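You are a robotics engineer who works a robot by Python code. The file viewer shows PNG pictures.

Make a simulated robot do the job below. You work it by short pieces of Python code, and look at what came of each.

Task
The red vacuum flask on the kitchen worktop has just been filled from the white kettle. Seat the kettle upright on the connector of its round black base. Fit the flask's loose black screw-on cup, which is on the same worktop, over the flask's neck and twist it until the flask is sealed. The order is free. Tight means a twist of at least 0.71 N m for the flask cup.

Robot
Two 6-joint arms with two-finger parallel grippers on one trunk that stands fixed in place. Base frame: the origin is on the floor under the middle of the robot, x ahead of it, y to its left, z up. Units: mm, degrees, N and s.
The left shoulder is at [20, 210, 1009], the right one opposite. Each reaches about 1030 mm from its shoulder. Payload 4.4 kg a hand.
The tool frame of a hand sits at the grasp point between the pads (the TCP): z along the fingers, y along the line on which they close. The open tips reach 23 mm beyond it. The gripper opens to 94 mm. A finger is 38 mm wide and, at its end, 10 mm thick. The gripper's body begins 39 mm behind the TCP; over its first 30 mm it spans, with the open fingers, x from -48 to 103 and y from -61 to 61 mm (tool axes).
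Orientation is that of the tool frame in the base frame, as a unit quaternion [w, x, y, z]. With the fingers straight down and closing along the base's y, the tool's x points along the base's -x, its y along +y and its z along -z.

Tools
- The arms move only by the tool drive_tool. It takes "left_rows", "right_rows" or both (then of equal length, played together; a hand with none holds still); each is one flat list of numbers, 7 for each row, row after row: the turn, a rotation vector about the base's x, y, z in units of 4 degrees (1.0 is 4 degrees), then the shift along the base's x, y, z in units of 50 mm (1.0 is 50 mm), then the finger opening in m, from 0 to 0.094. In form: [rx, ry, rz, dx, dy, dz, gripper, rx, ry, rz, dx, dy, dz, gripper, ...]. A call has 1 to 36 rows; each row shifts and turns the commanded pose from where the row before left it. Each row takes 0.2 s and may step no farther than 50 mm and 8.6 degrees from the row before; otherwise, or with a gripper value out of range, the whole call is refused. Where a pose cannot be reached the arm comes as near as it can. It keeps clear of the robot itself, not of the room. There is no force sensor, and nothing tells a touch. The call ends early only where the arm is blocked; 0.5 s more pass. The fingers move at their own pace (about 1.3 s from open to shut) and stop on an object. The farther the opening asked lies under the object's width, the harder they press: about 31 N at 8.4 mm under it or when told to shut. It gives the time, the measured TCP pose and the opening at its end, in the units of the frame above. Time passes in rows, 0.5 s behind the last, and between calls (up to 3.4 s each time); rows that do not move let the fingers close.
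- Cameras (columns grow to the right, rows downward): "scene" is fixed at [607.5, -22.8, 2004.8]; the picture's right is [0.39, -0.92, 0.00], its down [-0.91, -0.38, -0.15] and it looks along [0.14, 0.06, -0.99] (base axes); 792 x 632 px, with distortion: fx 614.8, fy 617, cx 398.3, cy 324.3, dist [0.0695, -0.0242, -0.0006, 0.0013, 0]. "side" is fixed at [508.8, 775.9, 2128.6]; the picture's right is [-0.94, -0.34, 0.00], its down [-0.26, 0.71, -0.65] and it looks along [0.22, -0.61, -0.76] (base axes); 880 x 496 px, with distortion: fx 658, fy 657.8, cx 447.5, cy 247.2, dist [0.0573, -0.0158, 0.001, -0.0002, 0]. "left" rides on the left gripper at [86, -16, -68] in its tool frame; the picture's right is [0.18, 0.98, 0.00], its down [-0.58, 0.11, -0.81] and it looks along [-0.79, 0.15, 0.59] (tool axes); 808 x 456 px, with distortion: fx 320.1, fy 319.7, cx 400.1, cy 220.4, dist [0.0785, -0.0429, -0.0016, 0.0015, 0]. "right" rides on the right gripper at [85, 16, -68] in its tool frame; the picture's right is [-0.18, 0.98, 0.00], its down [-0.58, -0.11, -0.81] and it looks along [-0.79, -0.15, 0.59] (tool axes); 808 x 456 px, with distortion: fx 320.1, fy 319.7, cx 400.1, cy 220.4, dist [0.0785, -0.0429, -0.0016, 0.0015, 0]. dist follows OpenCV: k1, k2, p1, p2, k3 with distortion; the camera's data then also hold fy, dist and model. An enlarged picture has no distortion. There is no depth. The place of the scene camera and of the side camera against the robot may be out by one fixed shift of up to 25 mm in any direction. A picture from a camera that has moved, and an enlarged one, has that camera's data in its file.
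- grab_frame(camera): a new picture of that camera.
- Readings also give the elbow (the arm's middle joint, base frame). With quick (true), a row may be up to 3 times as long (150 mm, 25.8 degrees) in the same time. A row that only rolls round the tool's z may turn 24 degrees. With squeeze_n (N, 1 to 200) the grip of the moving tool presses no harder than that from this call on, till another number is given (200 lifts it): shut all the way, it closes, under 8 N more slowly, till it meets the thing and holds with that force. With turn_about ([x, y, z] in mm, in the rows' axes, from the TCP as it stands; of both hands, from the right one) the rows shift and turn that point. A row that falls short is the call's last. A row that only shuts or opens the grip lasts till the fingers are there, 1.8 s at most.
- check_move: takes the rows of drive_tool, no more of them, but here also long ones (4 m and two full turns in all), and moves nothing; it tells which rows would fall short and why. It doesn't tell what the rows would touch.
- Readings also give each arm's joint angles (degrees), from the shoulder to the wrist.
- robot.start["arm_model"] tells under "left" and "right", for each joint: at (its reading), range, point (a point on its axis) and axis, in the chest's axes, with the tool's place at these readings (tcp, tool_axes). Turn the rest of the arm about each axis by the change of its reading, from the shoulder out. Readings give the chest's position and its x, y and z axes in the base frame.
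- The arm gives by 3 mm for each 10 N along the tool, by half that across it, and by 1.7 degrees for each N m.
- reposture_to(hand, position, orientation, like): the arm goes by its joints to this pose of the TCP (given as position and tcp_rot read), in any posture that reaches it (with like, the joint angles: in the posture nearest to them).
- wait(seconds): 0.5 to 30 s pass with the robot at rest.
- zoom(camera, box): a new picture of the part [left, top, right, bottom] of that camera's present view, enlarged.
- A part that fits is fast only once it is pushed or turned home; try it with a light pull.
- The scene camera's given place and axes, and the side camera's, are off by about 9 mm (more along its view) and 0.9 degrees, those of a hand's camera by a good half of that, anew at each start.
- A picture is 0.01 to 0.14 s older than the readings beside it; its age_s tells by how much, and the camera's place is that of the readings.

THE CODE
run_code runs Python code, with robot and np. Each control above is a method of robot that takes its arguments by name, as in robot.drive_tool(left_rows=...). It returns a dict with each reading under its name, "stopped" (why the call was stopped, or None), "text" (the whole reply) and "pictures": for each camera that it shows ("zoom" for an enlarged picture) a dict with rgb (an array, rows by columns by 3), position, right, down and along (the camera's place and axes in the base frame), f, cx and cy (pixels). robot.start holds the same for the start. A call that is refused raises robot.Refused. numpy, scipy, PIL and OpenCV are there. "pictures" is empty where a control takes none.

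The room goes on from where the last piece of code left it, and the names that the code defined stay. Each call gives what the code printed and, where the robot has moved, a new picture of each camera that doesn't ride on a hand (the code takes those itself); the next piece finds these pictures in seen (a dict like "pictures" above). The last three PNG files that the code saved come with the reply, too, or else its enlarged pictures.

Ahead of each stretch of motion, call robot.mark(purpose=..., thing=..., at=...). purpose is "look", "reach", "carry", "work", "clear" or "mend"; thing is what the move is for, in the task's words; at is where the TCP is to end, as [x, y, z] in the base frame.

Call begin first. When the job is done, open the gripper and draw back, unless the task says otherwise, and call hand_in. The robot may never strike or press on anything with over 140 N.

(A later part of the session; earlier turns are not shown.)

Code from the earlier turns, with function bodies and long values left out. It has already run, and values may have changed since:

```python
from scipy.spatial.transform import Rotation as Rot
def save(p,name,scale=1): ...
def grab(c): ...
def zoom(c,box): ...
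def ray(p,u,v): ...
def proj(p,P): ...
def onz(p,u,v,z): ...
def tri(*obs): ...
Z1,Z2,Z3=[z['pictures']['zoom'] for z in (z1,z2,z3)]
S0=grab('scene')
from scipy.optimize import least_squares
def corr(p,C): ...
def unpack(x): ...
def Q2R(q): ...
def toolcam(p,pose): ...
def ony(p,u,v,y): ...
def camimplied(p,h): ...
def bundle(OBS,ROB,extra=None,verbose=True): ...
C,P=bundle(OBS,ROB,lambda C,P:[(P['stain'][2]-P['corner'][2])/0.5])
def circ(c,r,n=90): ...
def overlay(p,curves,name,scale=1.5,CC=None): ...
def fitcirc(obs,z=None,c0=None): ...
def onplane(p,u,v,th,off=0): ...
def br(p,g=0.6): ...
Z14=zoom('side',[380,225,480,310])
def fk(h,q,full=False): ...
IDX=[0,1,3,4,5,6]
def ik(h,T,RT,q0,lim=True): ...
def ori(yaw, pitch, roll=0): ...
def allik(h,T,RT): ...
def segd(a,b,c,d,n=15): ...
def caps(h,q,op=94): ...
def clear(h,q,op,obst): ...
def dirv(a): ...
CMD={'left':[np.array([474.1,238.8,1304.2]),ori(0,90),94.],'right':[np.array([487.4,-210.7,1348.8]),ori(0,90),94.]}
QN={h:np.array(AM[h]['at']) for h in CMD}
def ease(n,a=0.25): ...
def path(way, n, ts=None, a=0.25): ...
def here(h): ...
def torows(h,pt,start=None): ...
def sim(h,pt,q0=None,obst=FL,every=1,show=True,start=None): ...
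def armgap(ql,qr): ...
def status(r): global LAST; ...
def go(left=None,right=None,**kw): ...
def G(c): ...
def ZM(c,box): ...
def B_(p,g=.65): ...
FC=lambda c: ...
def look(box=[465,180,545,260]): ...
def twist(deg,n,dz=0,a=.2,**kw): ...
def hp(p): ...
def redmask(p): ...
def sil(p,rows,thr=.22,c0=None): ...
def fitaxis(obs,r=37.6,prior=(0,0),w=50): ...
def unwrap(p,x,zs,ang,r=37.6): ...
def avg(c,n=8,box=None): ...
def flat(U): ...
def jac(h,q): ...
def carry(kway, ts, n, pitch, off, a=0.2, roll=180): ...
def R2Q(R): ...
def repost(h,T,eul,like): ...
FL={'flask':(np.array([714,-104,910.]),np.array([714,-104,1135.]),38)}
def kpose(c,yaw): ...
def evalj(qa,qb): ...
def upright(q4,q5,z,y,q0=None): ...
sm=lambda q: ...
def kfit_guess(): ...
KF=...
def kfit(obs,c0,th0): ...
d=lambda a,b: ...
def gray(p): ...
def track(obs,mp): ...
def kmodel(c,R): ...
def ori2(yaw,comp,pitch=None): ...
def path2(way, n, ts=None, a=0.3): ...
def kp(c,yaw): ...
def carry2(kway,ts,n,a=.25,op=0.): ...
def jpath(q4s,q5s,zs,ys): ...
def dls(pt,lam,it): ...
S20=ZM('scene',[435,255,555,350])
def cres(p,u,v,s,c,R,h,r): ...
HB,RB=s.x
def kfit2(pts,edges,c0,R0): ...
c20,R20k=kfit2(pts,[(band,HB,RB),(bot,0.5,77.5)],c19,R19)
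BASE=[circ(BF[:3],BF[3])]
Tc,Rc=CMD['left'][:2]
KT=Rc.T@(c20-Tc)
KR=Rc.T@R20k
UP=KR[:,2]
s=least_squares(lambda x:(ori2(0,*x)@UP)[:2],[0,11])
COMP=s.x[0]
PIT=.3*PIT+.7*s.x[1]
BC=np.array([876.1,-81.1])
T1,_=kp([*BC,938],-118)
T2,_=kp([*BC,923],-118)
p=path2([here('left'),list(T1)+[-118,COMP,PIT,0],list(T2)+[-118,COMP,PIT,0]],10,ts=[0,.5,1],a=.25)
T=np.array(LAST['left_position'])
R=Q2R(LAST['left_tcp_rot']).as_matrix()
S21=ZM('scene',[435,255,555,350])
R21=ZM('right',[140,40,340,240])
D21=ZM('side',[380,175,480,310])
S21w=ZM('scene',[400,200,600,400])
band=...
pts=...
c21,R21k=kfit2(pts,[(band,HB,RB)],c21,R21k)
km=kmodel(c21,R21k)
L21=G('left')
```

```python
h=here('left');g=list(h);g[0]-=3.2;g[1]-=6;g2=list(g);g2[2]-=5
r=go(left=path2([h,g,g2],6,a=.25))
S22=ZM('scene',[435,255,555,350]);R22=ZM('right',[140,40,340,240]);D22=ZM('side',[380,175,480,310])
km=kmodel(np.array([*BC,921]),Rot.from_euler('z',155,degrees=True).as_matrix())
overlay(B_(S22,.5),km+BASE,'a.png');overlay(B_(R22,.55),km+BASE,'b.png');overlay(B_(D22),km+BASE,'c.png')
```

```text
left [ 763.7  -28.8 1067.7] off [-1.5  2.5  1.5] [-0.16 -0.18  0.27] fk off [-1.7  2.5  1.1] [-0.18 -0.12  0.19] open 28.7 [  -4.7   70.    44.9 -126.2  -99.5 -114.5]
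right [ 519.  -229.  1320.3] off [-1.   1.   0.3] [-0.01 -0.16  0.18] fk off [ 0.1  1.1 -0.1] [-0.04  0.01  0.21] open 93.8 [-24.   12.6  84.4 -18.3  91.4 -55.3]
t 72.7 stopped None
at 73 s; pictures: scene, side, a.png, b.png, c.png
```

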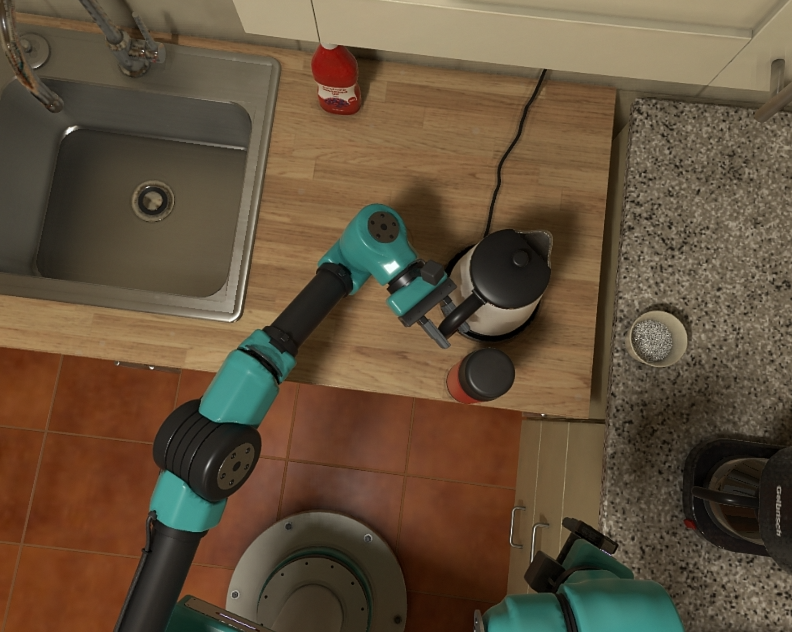

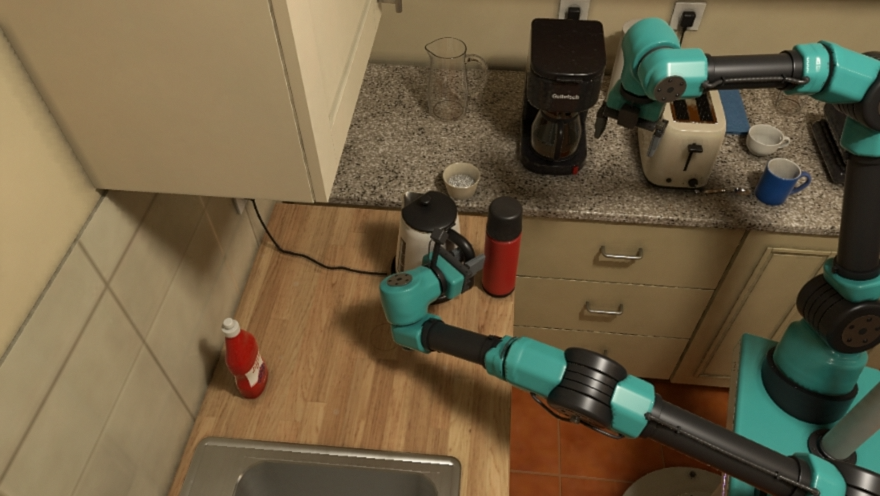

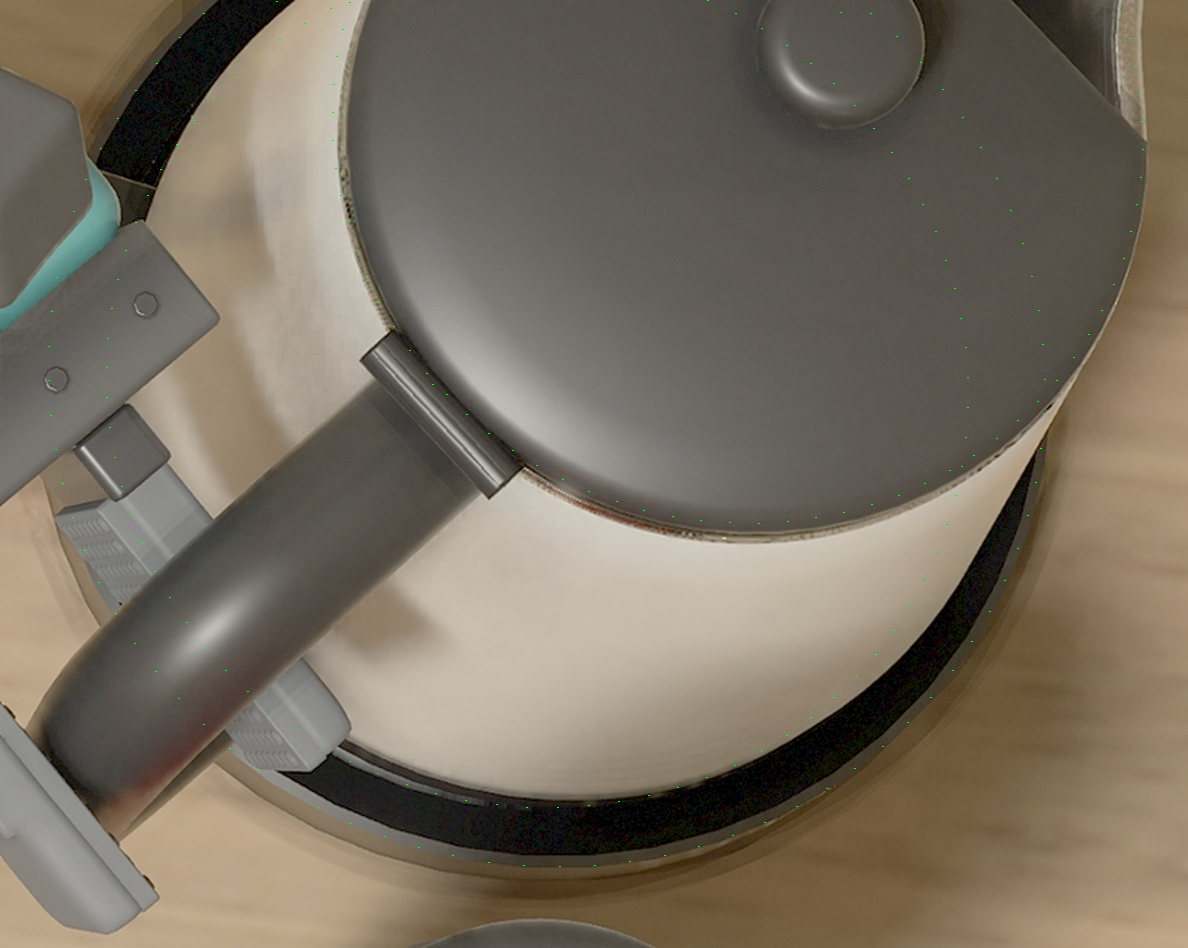

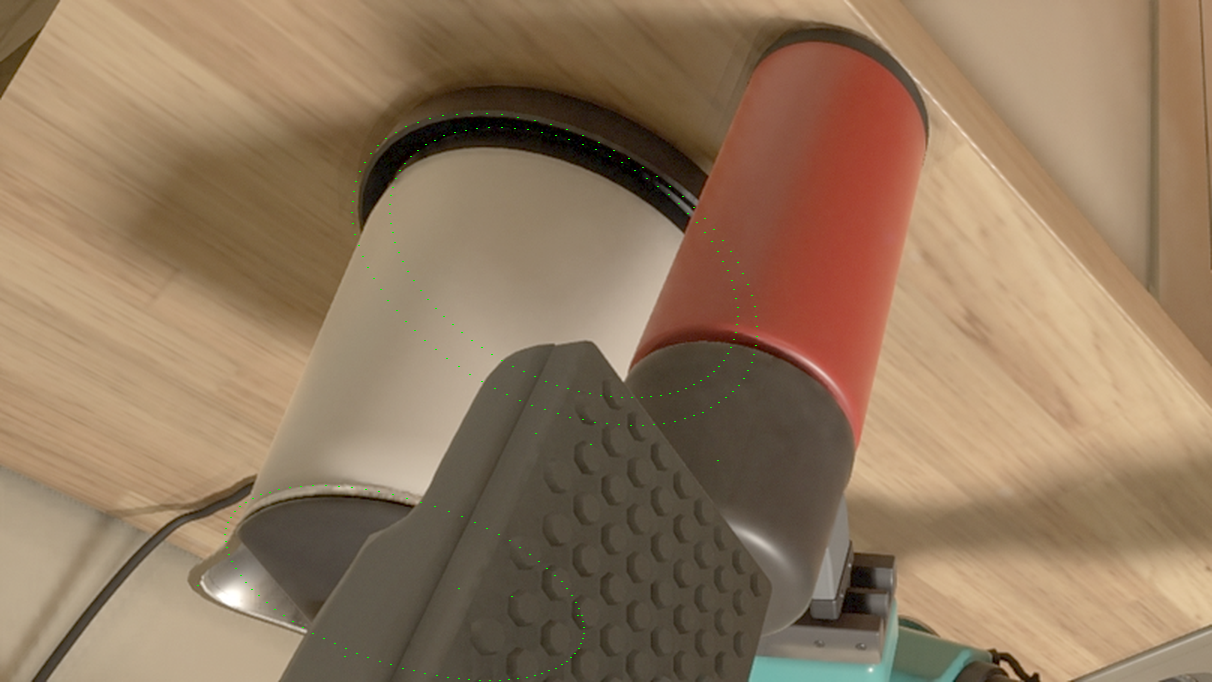

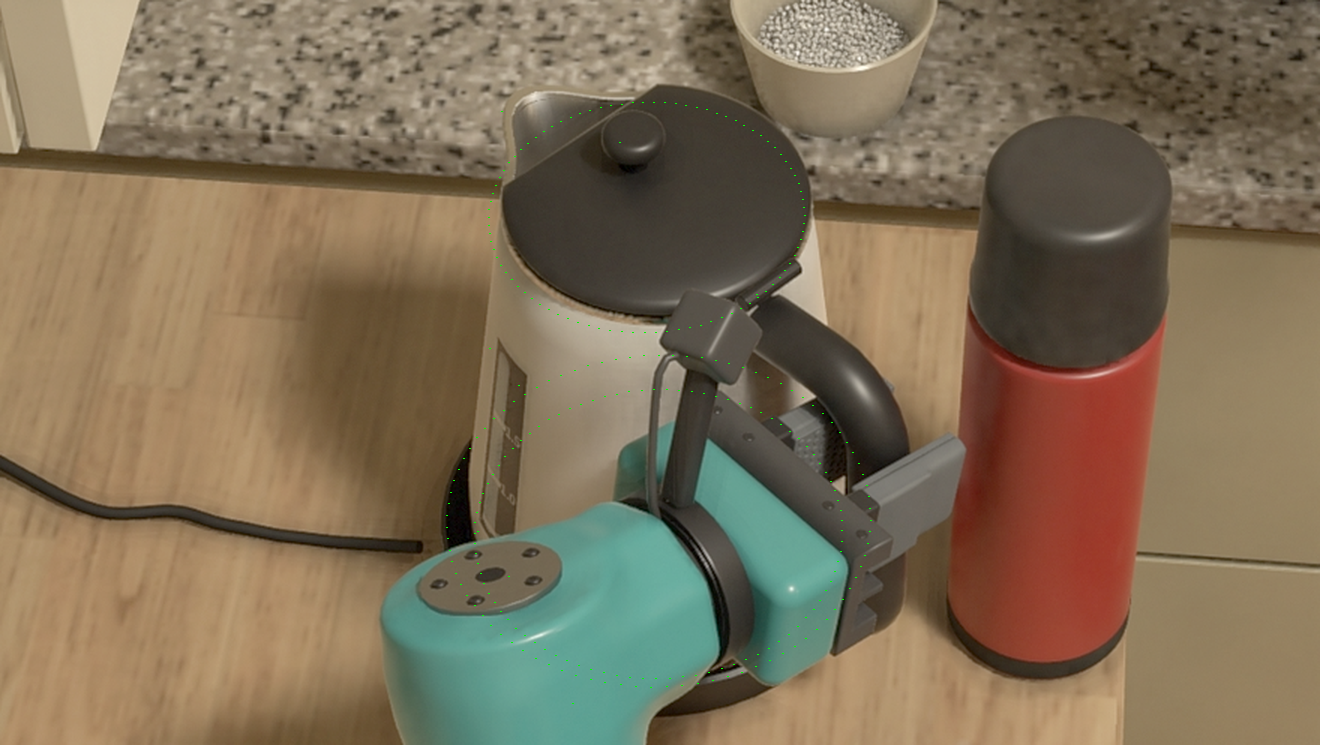

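```python
band=[(S22,350,741,1.5),(S22,450,782,1.5),(S22,570,800,1.5),(S22,700,783,1.5),(S22,830,715,1.5),(S22,930,618,1.5),(S22,158,188,1.5),(S22,205,90,1.5),(S22,280,14,1.5),(R22,410,167,1.5),(R22,490,147,1.5),(R22,580,167,1.5),(R22,680,228,1.5)]
pts=[(S22,'knob',841,47,1.5),(S22,'hinge',441,413,1.5),(D22,'knob',633,133,1.5),(D22,'spout',514,95,1.5),(D22,'g_ts',498,337,1.5),(D22,'g_th',527,374,1.5)]
c22,R22k=kfit2(pts,[(band,HB,RB)],c21,R21k)
T=np.array(LAST['left_position']);print('TCP in kettle frame',(R22k.T@(T-c22)).round(1))
h=here('left');print(np.round(h,1))
barp=c22+R22k@np.array([123,0,135.]);print('bar',barp.round())
def wp(back,yaw,dz,op,side=0):
    # TCP back from the bar along the fingers
    return [barp[0]-back*dirv(yaw)[0]+side*dirv(yaw-90)[0],barp[1]-back*dirv(yaw)[1]+side*dirv(yaw-90)[1],h[2]+dz,yaw,COMP,PIT,op]
print(np.round(wp(7,-118,0,48),1))
o=list(h);o[6]=50;o[2]-=0
way=[o,wp(22,-112,-8,50),wp(55,-100,-6,56),wp(110,-85,25,72),[680,170,1200,-65,COMP,20,94]]
pw=path2(way,22,ts=[0,.2,.4,.62,1],a=.25)
qw=sim('left',pw,every=2)
def kclear(p_):
    # finger boxes and rail against the kettle body and handle, in the kettle frame
    T,R,op=p_[:3];pts=[]
    for sy in(-1,1):
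        for y in(0,7,14):
            for x in np.linspace(-19,19,5):
                for z in np.linspace(-37,23,13): pts.append([x,sy*(op/2+(min(y,10) if z>8 else y)),z])
    for x in(-27,0,27):
        for y in np.linspace(-46,46,9):
            for z in(-39,-60,-85):pts.append([x,y,z])
    for x in(72,100):
        for y in(-30,-2):
            for z in(-54,-84):pts.append([x,y,z])
    Q=(np.array(pts)@R.T+T-c22)@R22k
    body=(np.hypot(Q[:,0],Q[:,1])-(79.5-(Q[:,2]-18)*19/177))[Q[:,2]<215];body=body.min() if len(body) else 99
    cl=np.array([[66,174.5],[95,174.5],[110,171],[119,162],[122.5,148],[127,70],[122,49],[100,39],[80,38]]);cl=np.stack([cl[:,0],0*cl[:,0],cl[:,1]],1)
    S=np.vstack([np.linspace(a,b,12) for a,b in zip(cl[:-1],cl[1:])])
    return round(body),round(np.linalg.norm(Q[:,None]-S[None],axis=2).min()-12.3,1)
print(kclear((CMD['left'][0],CMD['left'][1],28.7)),[kclear(p_) for p_ in pw[:14]])
print(robot.check_move(left_rows=torows('left',pw))['text'])
```

```text
[877.7 -82.5 923.2 154.6   1.3  -1.1] [ 2.9  0.1 -0.6  0.3  0.4  0.8  0.1  1.8 -0.4  0.4 -0.3  0.7 -0.2 -0.3
 -0.2  0.  -0.7 -0.4 -1.4  0.  -0.1 -2.3  0.1  1.2  3.8]
TCP in kettle frame [122.7  -2.3 147.4]
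[ 7.6520e+02 -3.1300e+01  1.0662e+03 -1.1800e+02  1.0000e-01  9.9000e+00
  0.0000e+00]
bar [ 763.  -31. 1055.]
[ 7.6600e+02 -2.4500e+01  1.0662e+03 -1.1800e+02  1.0000e-01  9.9000e+00
  4.8000e+01]
0 [ 765.  -31. 1066.] [  -5.   71.   43. -126. -100. -114.] e0.0 dq2 {'flask': (27, 'f1'), 'table': (75, 'knuckle')}
2 [ 767.  -27. 1063.] [  -4.   70.   44. -126.  -99. -114.] e0.0 dq1 {'flask': (30, 'f1'), 'table': (72, 'knuckle')}
4 [ 770.  -18. 1059.] [  -4.   69.   48. -126.  -96. -116.] e0.0 dq2 {'flask': (38, 'f1'), 'table': (69, 'knuckle')}
6 [ 772.   -2. 1058.] [  -2.   65.   56. -124.  -90. -118.] e0.0 dq4 {'flask': (51, 'f1'), 'table': (70, 'knuckle')}
8 [ 772.   19. 1060.] [  -1.   60.   65. -121.  -82. -122.] e0.0 dq5 {'flask': (67, 'f1'), 'table': (73, 'knuckle')}
10 [ 767.   47. 1070.] [   1.   54.   75. -116.  -75. -125.] e0.0 dq5 {'flask': (89, 'f1'), 'table': (85, 'knuckle')}
12 [ 753.   79. 1091.] [   2.   47.   85. -111.  -68. -129.] e0.0 dq5 {'flask': (115, 'f1'), 'table': (110, 'knuckle')}
14 [ 736.  109. 1118.] [   3.   40.   93. -107.  -62. -130.] e0.0 dq4 {'flask': (141, 'f1'), 'table': (141, 'knuckle')}
16 [ 713.  138. 1152.] [   4.   33.   99. -107.  -56. -128.] e0.0 dq4 {'flask': (168, 'f1'), 'table': (185, 'knuckle')}
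18 [ 692.  158. 1182.] [   4.   27.  102. -109.  -52. -124.] e0.0 dq2 {'flask': (191, 'f1'), 'table': (256, 'bodyA')}
20 [ 681.  169. 1198.] [   4.   24.  102. -112.  -50. -121.] e0.0 dq1 {'flask': (205, 'f1'), 'table': (273, 'f1')}
21 [ 680.  170. 1200.] [   4.   24.  103. -112.  -50. -120.] e0.0 dq0 {'flask': (207, 'f1'), 'table': (275, 'f1')}
max step 4.3 26.3
(16, np.float64(-5.1)) [(14, np.float64(-2.1)), (14, np.float64(-1.1)), (14, np.float64(1.0)), (14, np.float64(3.5)), (15, np.float64(6.2)), (19, np.float64(8.2)), (22, np.float64(9.6)), (27, np.float64(14.6)), (34, np.float64(23.6)), (43, np.float64(34.9)), (58, np.float64(48.4)), (77, np.float64(65.1)), (96, np.float64(83.0)), (116, np.float64(100.8))]
every row is in reach
at 73 s; pictures: scene, side
```

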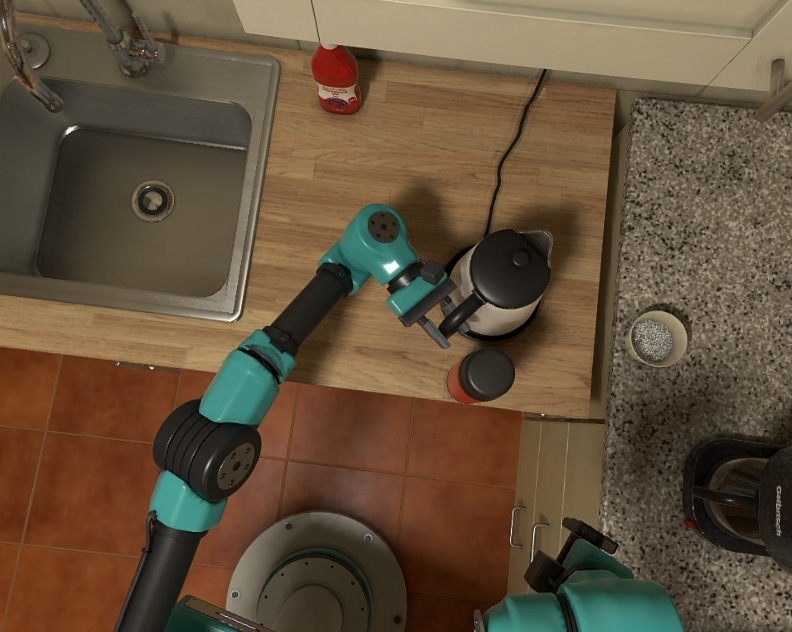

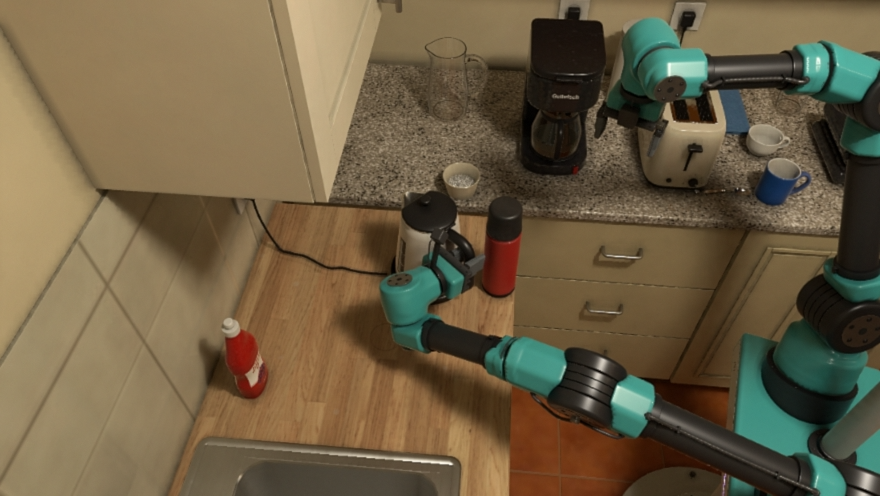

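```python
robot.mark(purpose='clear',thing="the white kettle's handle",at=[660,190,1200])
h=here('left');o=list(h);o[6]=50
way=[o,wp(12,-115,-9,50),wp(55,-100,-9,56),wp(110,-85,22,72),[660,190,1200,-65,COMP,20,94]]
pw=path2([h,o],1,a=0)+path2(way,23,ts=[0,.17,.4,.62,1],a=.25)
print([kclear(p_) for p_ in pw[:12]],min(clear('left',q,p_[2],FL)['flask'] for q,p_ in zip(sim('left',pw,show=False),pw)))
ck=robot.check_move(left_rows=torows('left',pw))['text'];print(ck)
if 'every row' in ck:
    r=go(left=pw)
    S23=ZM('scene',[415,210,575,410]);R23=ZM('right',[140,40,340,240]);D23=ZM('side',[370,175,540,320])
    save(br(S23,.55),'a.png',1.5);save(br(R23,.55),'b.png',1.5);save(br(D23,.55),'c.png',1.5)
```

```text
[(14, np.float64(-2.6)), (14, np.float64(-2.2)), (14, np.float64(-1.0)), (14, np.float64(0.8)), (14, np.float64(3.3)), (15, np.float64(6.0)), (16, np.float64(7.4)), (20, np.float64(8.8)), (24, np.float64(11.5)), (30, np.float64(19.4)), (38, np.float64(30.2)), (50, np.float64(42.0))] (29, 'f1')
every row is in reach
left [ 659.8  191.2 1199.1] off [-0.2  1.2 -0.9] [-0.14 -0.12 -0.24] fk off [0.1 2.2 0.3] [-0.18 -0.23 -0.08] open 92.0 [   6.6   21.6  105.4 -112.2  -51.7 -121.9]
right [ 518.7 -229.  1320.5] off [-1.3  1.   0.5] [-0.01 -0.16  0.18] fk off [0.3 1.  0.5] [-0.   -0.08  0.18] open 93.8 [-24.   12.6  84.3 -18.3  91.4 -55.3]
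t 78.2 stopped None
at 78 s; pictures: scene, side, a.png, b.png, c.png
```

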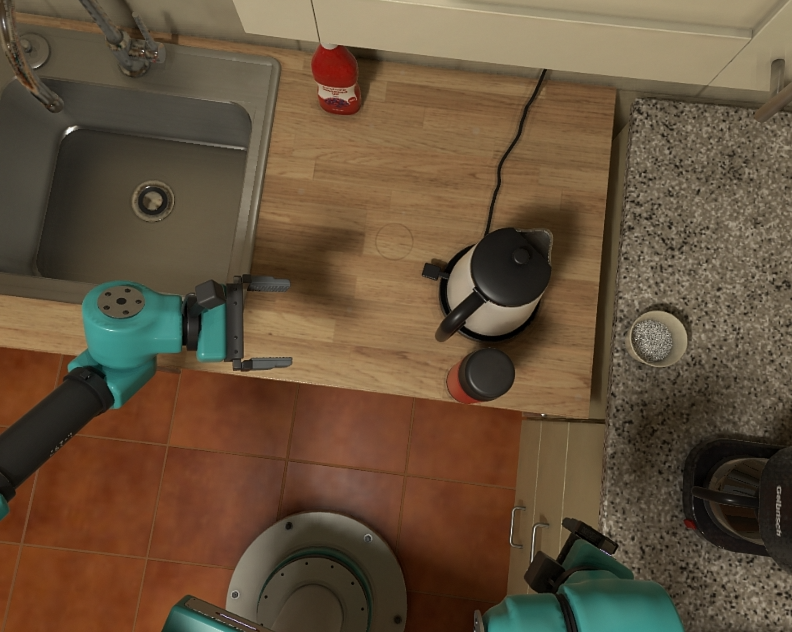

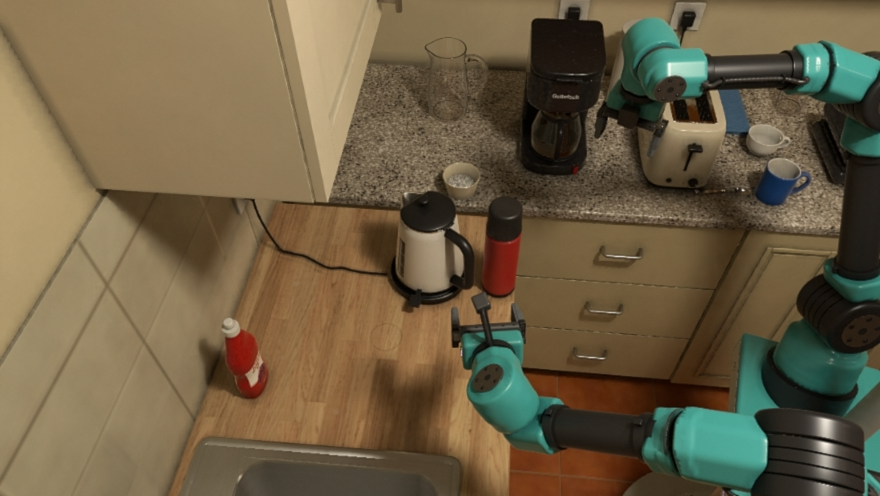

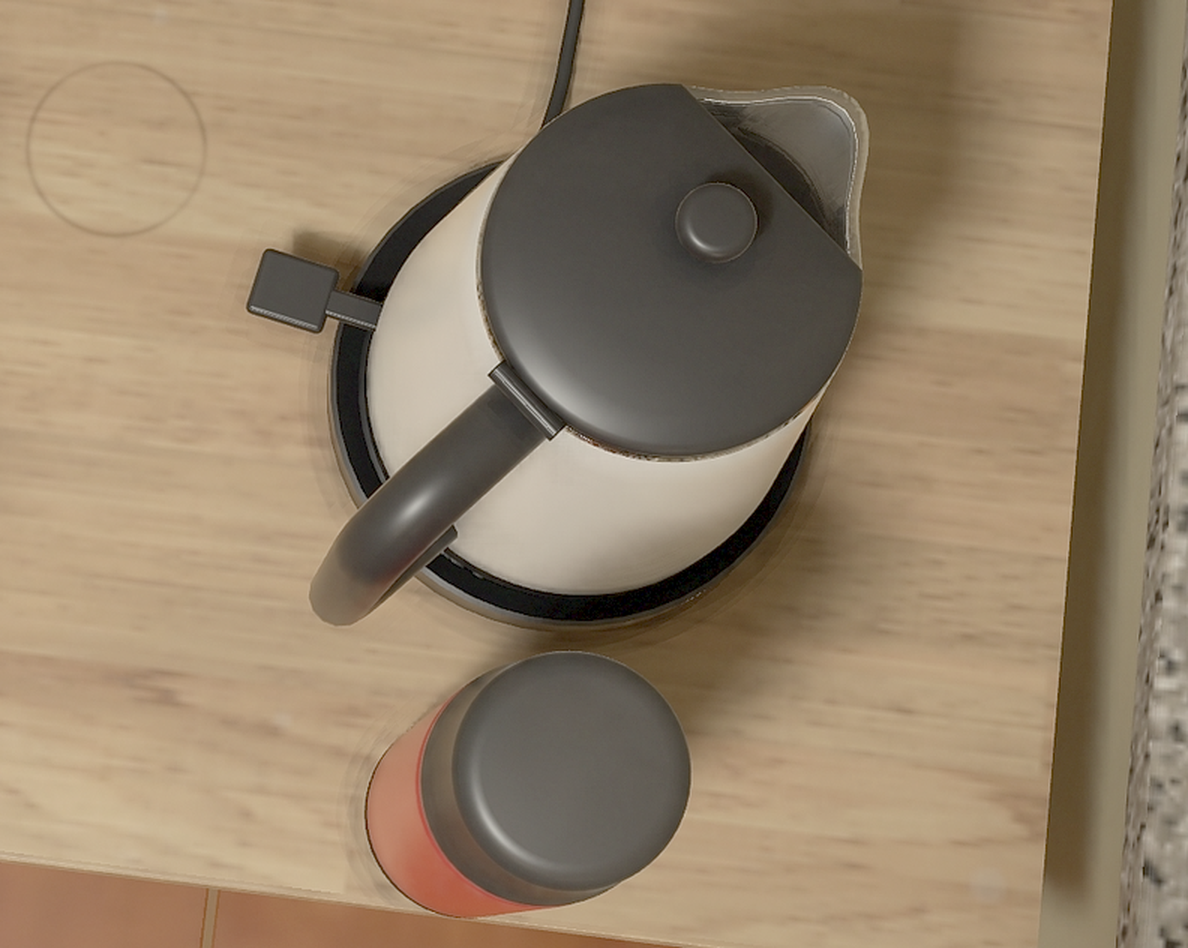

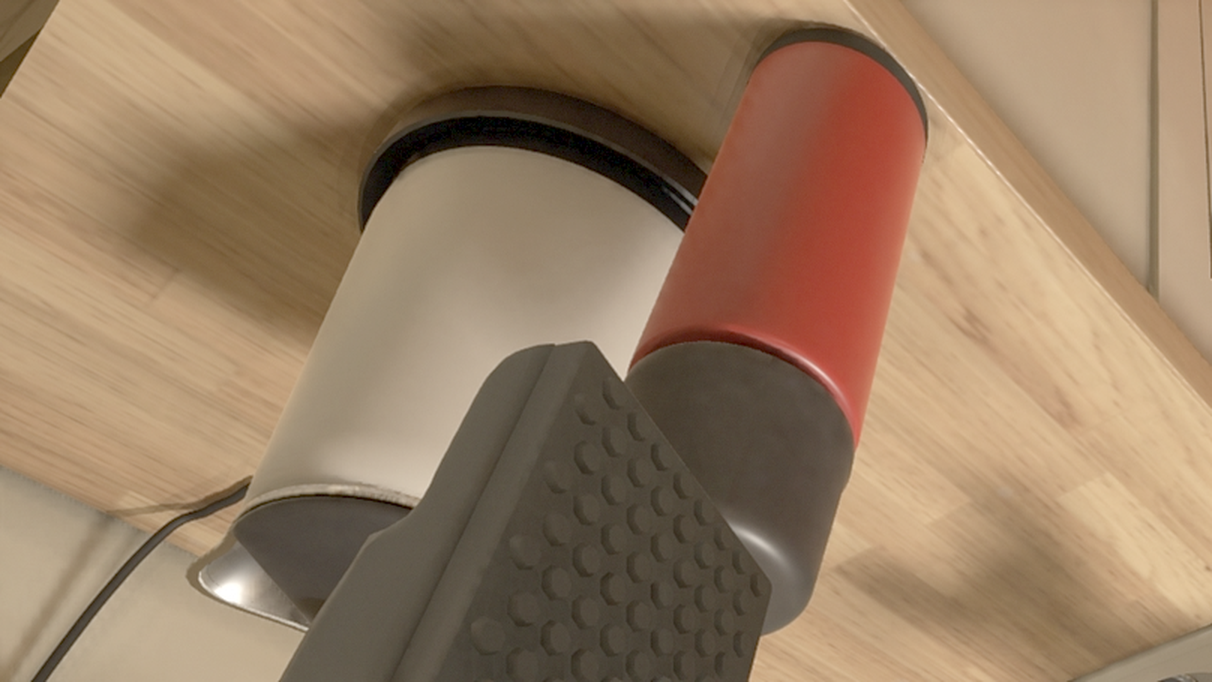

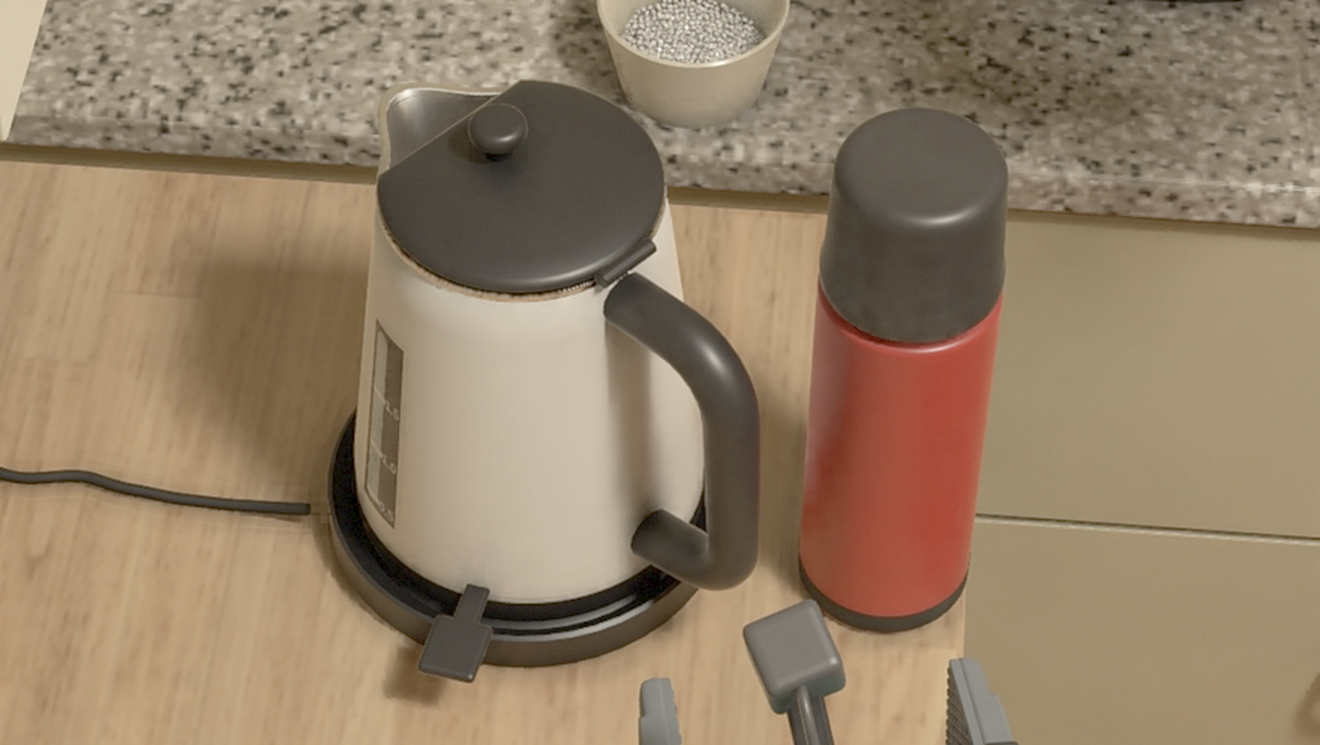

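```python
band=[(S23,369,380,1.5),(S23,385,470,1.5),(S23,480,568,1.5),(S23,590,595,1.5),(S23,690,569,1.5),(S23,760,501,1.5),(S23,405,262,1.5),(D23,400,559,1.5),(D23,525,604,1.5),(D23,600,591,1.5),(D23,362,505,1.5)]
pts=[(S23,'knob',717,222,1.5),(S23,'hinge',527,401,1.5),(S23,'spout',857,97,1.5),(D23,'knob',498,125,1.5),(D23,'spout',388,91,1.5),(D23,'hinge',626,261,1.5),(D23,'g_ts',376,318,1.5),(D23,'g_th',404,351,1.5),(D23,'g_bh',394,530,1.5),(D23,'g_bs',365,489,1.5)]
c23,R23k=kfit2(pts,[(band,HB,RB)],c22,R22k)
print('off centre',(c23[:2]-BC).round(1),'tilt',np.degrees(np.arccos(R23k[2,2])).round(1))
lv=tri((corr(S23,C),293/1.5,289/1.5),(corr(D23,C),456/1.5,645/1.5));print('lever now',(R23k.T@(lv[0]-c23)).round(1),'at start',KF['lever'].round(1))
D24=ZM('side',[385,260,480,315]);L24=G('left');S24=G('scene')
save(br(D24,.45),'a.png',1.5)
save(np.clip(128+2*(S24['rgb'].astype(float)-S0['rgb']),0,255).astype(np.uint8),'b.png',1.3)
```

```text
[ 8.761e+02 -8.260e+01  9.239e+02  1.555e+02  1.000e-01 -4.000e-01] [ 1.4 -0.2 -0.  -0.1 -2.2  0.5  0.1 -0.3 -0.2  1.4  0.2  1.  -0.  -0.4
 -0.1  0.  -0.3 -0.  -0.4 -0.2 -1.   0.4 -0.6 -0.6 -0.2 -0.8 -0.2 -0.2
  0.8  0.3 -0.8]
off centre [ 0.  -1.5] tilt 0.4
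lever now [ 54.7 -97.7  26.3] at start [ 53.5 -98.   23.4]
at 78 s; pictures: a.png, b.png
```

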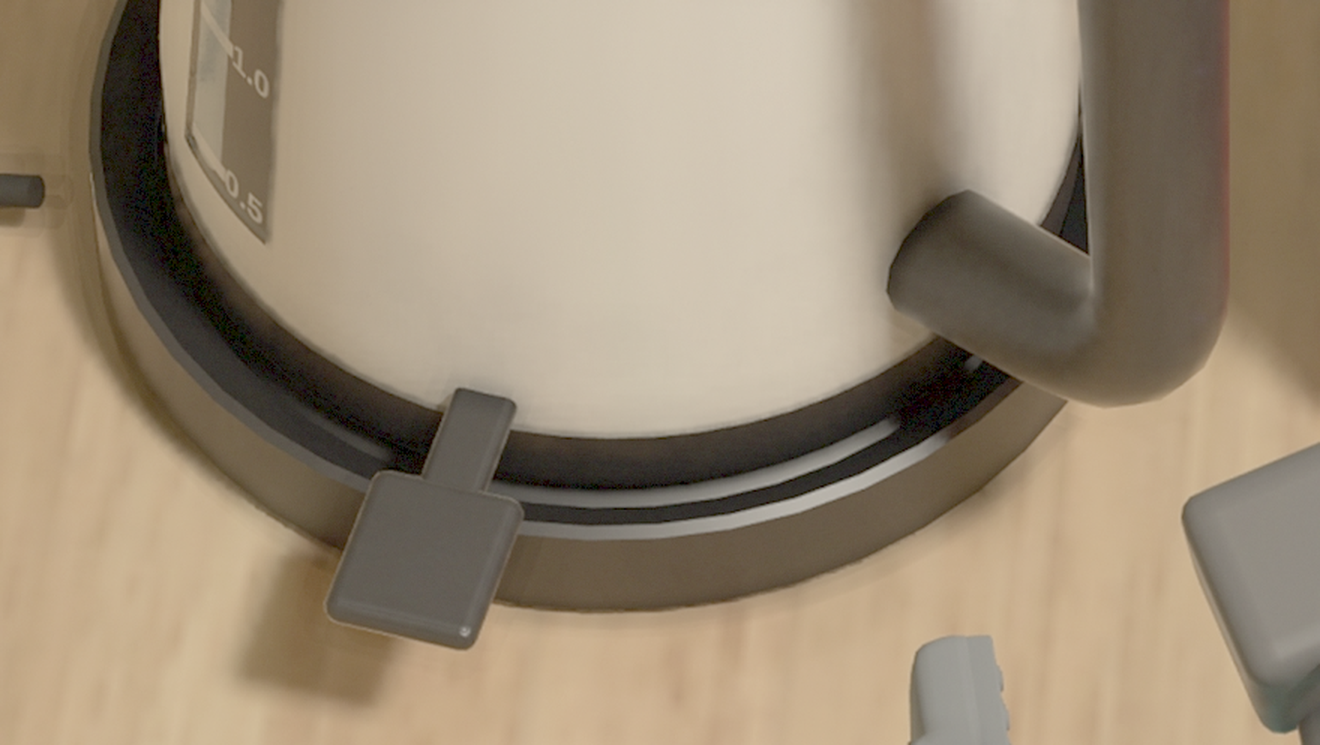

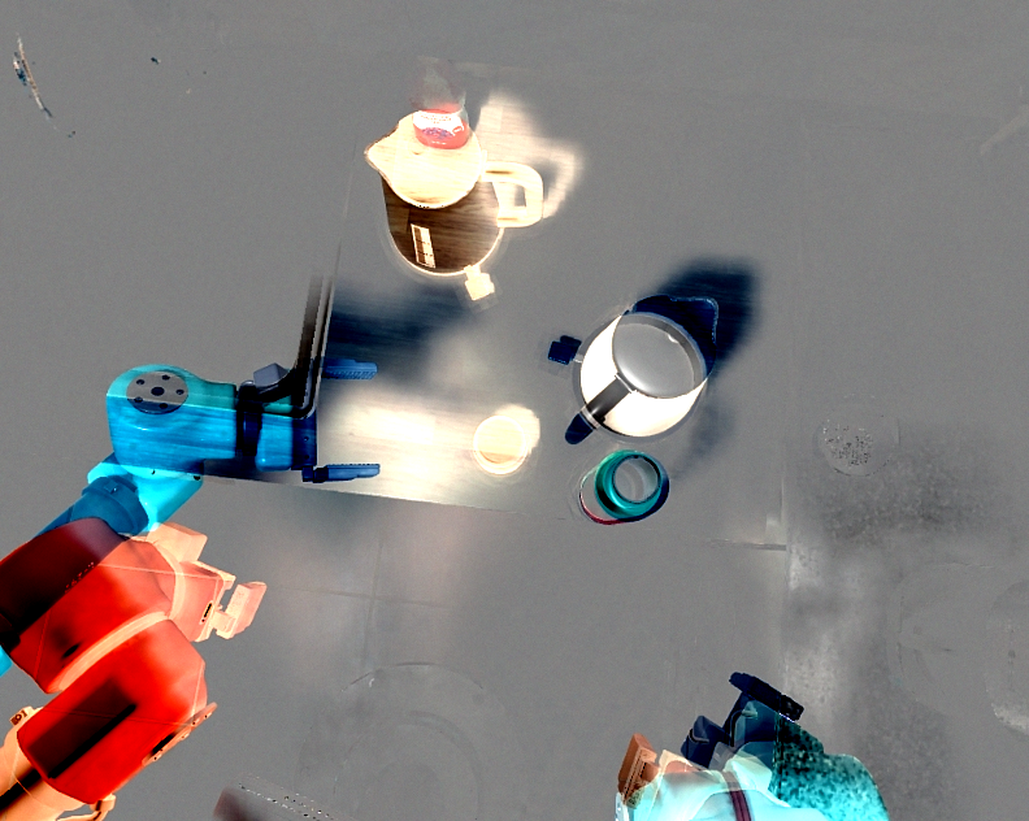

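Request:
hand_in()

```text
Handed in.
```

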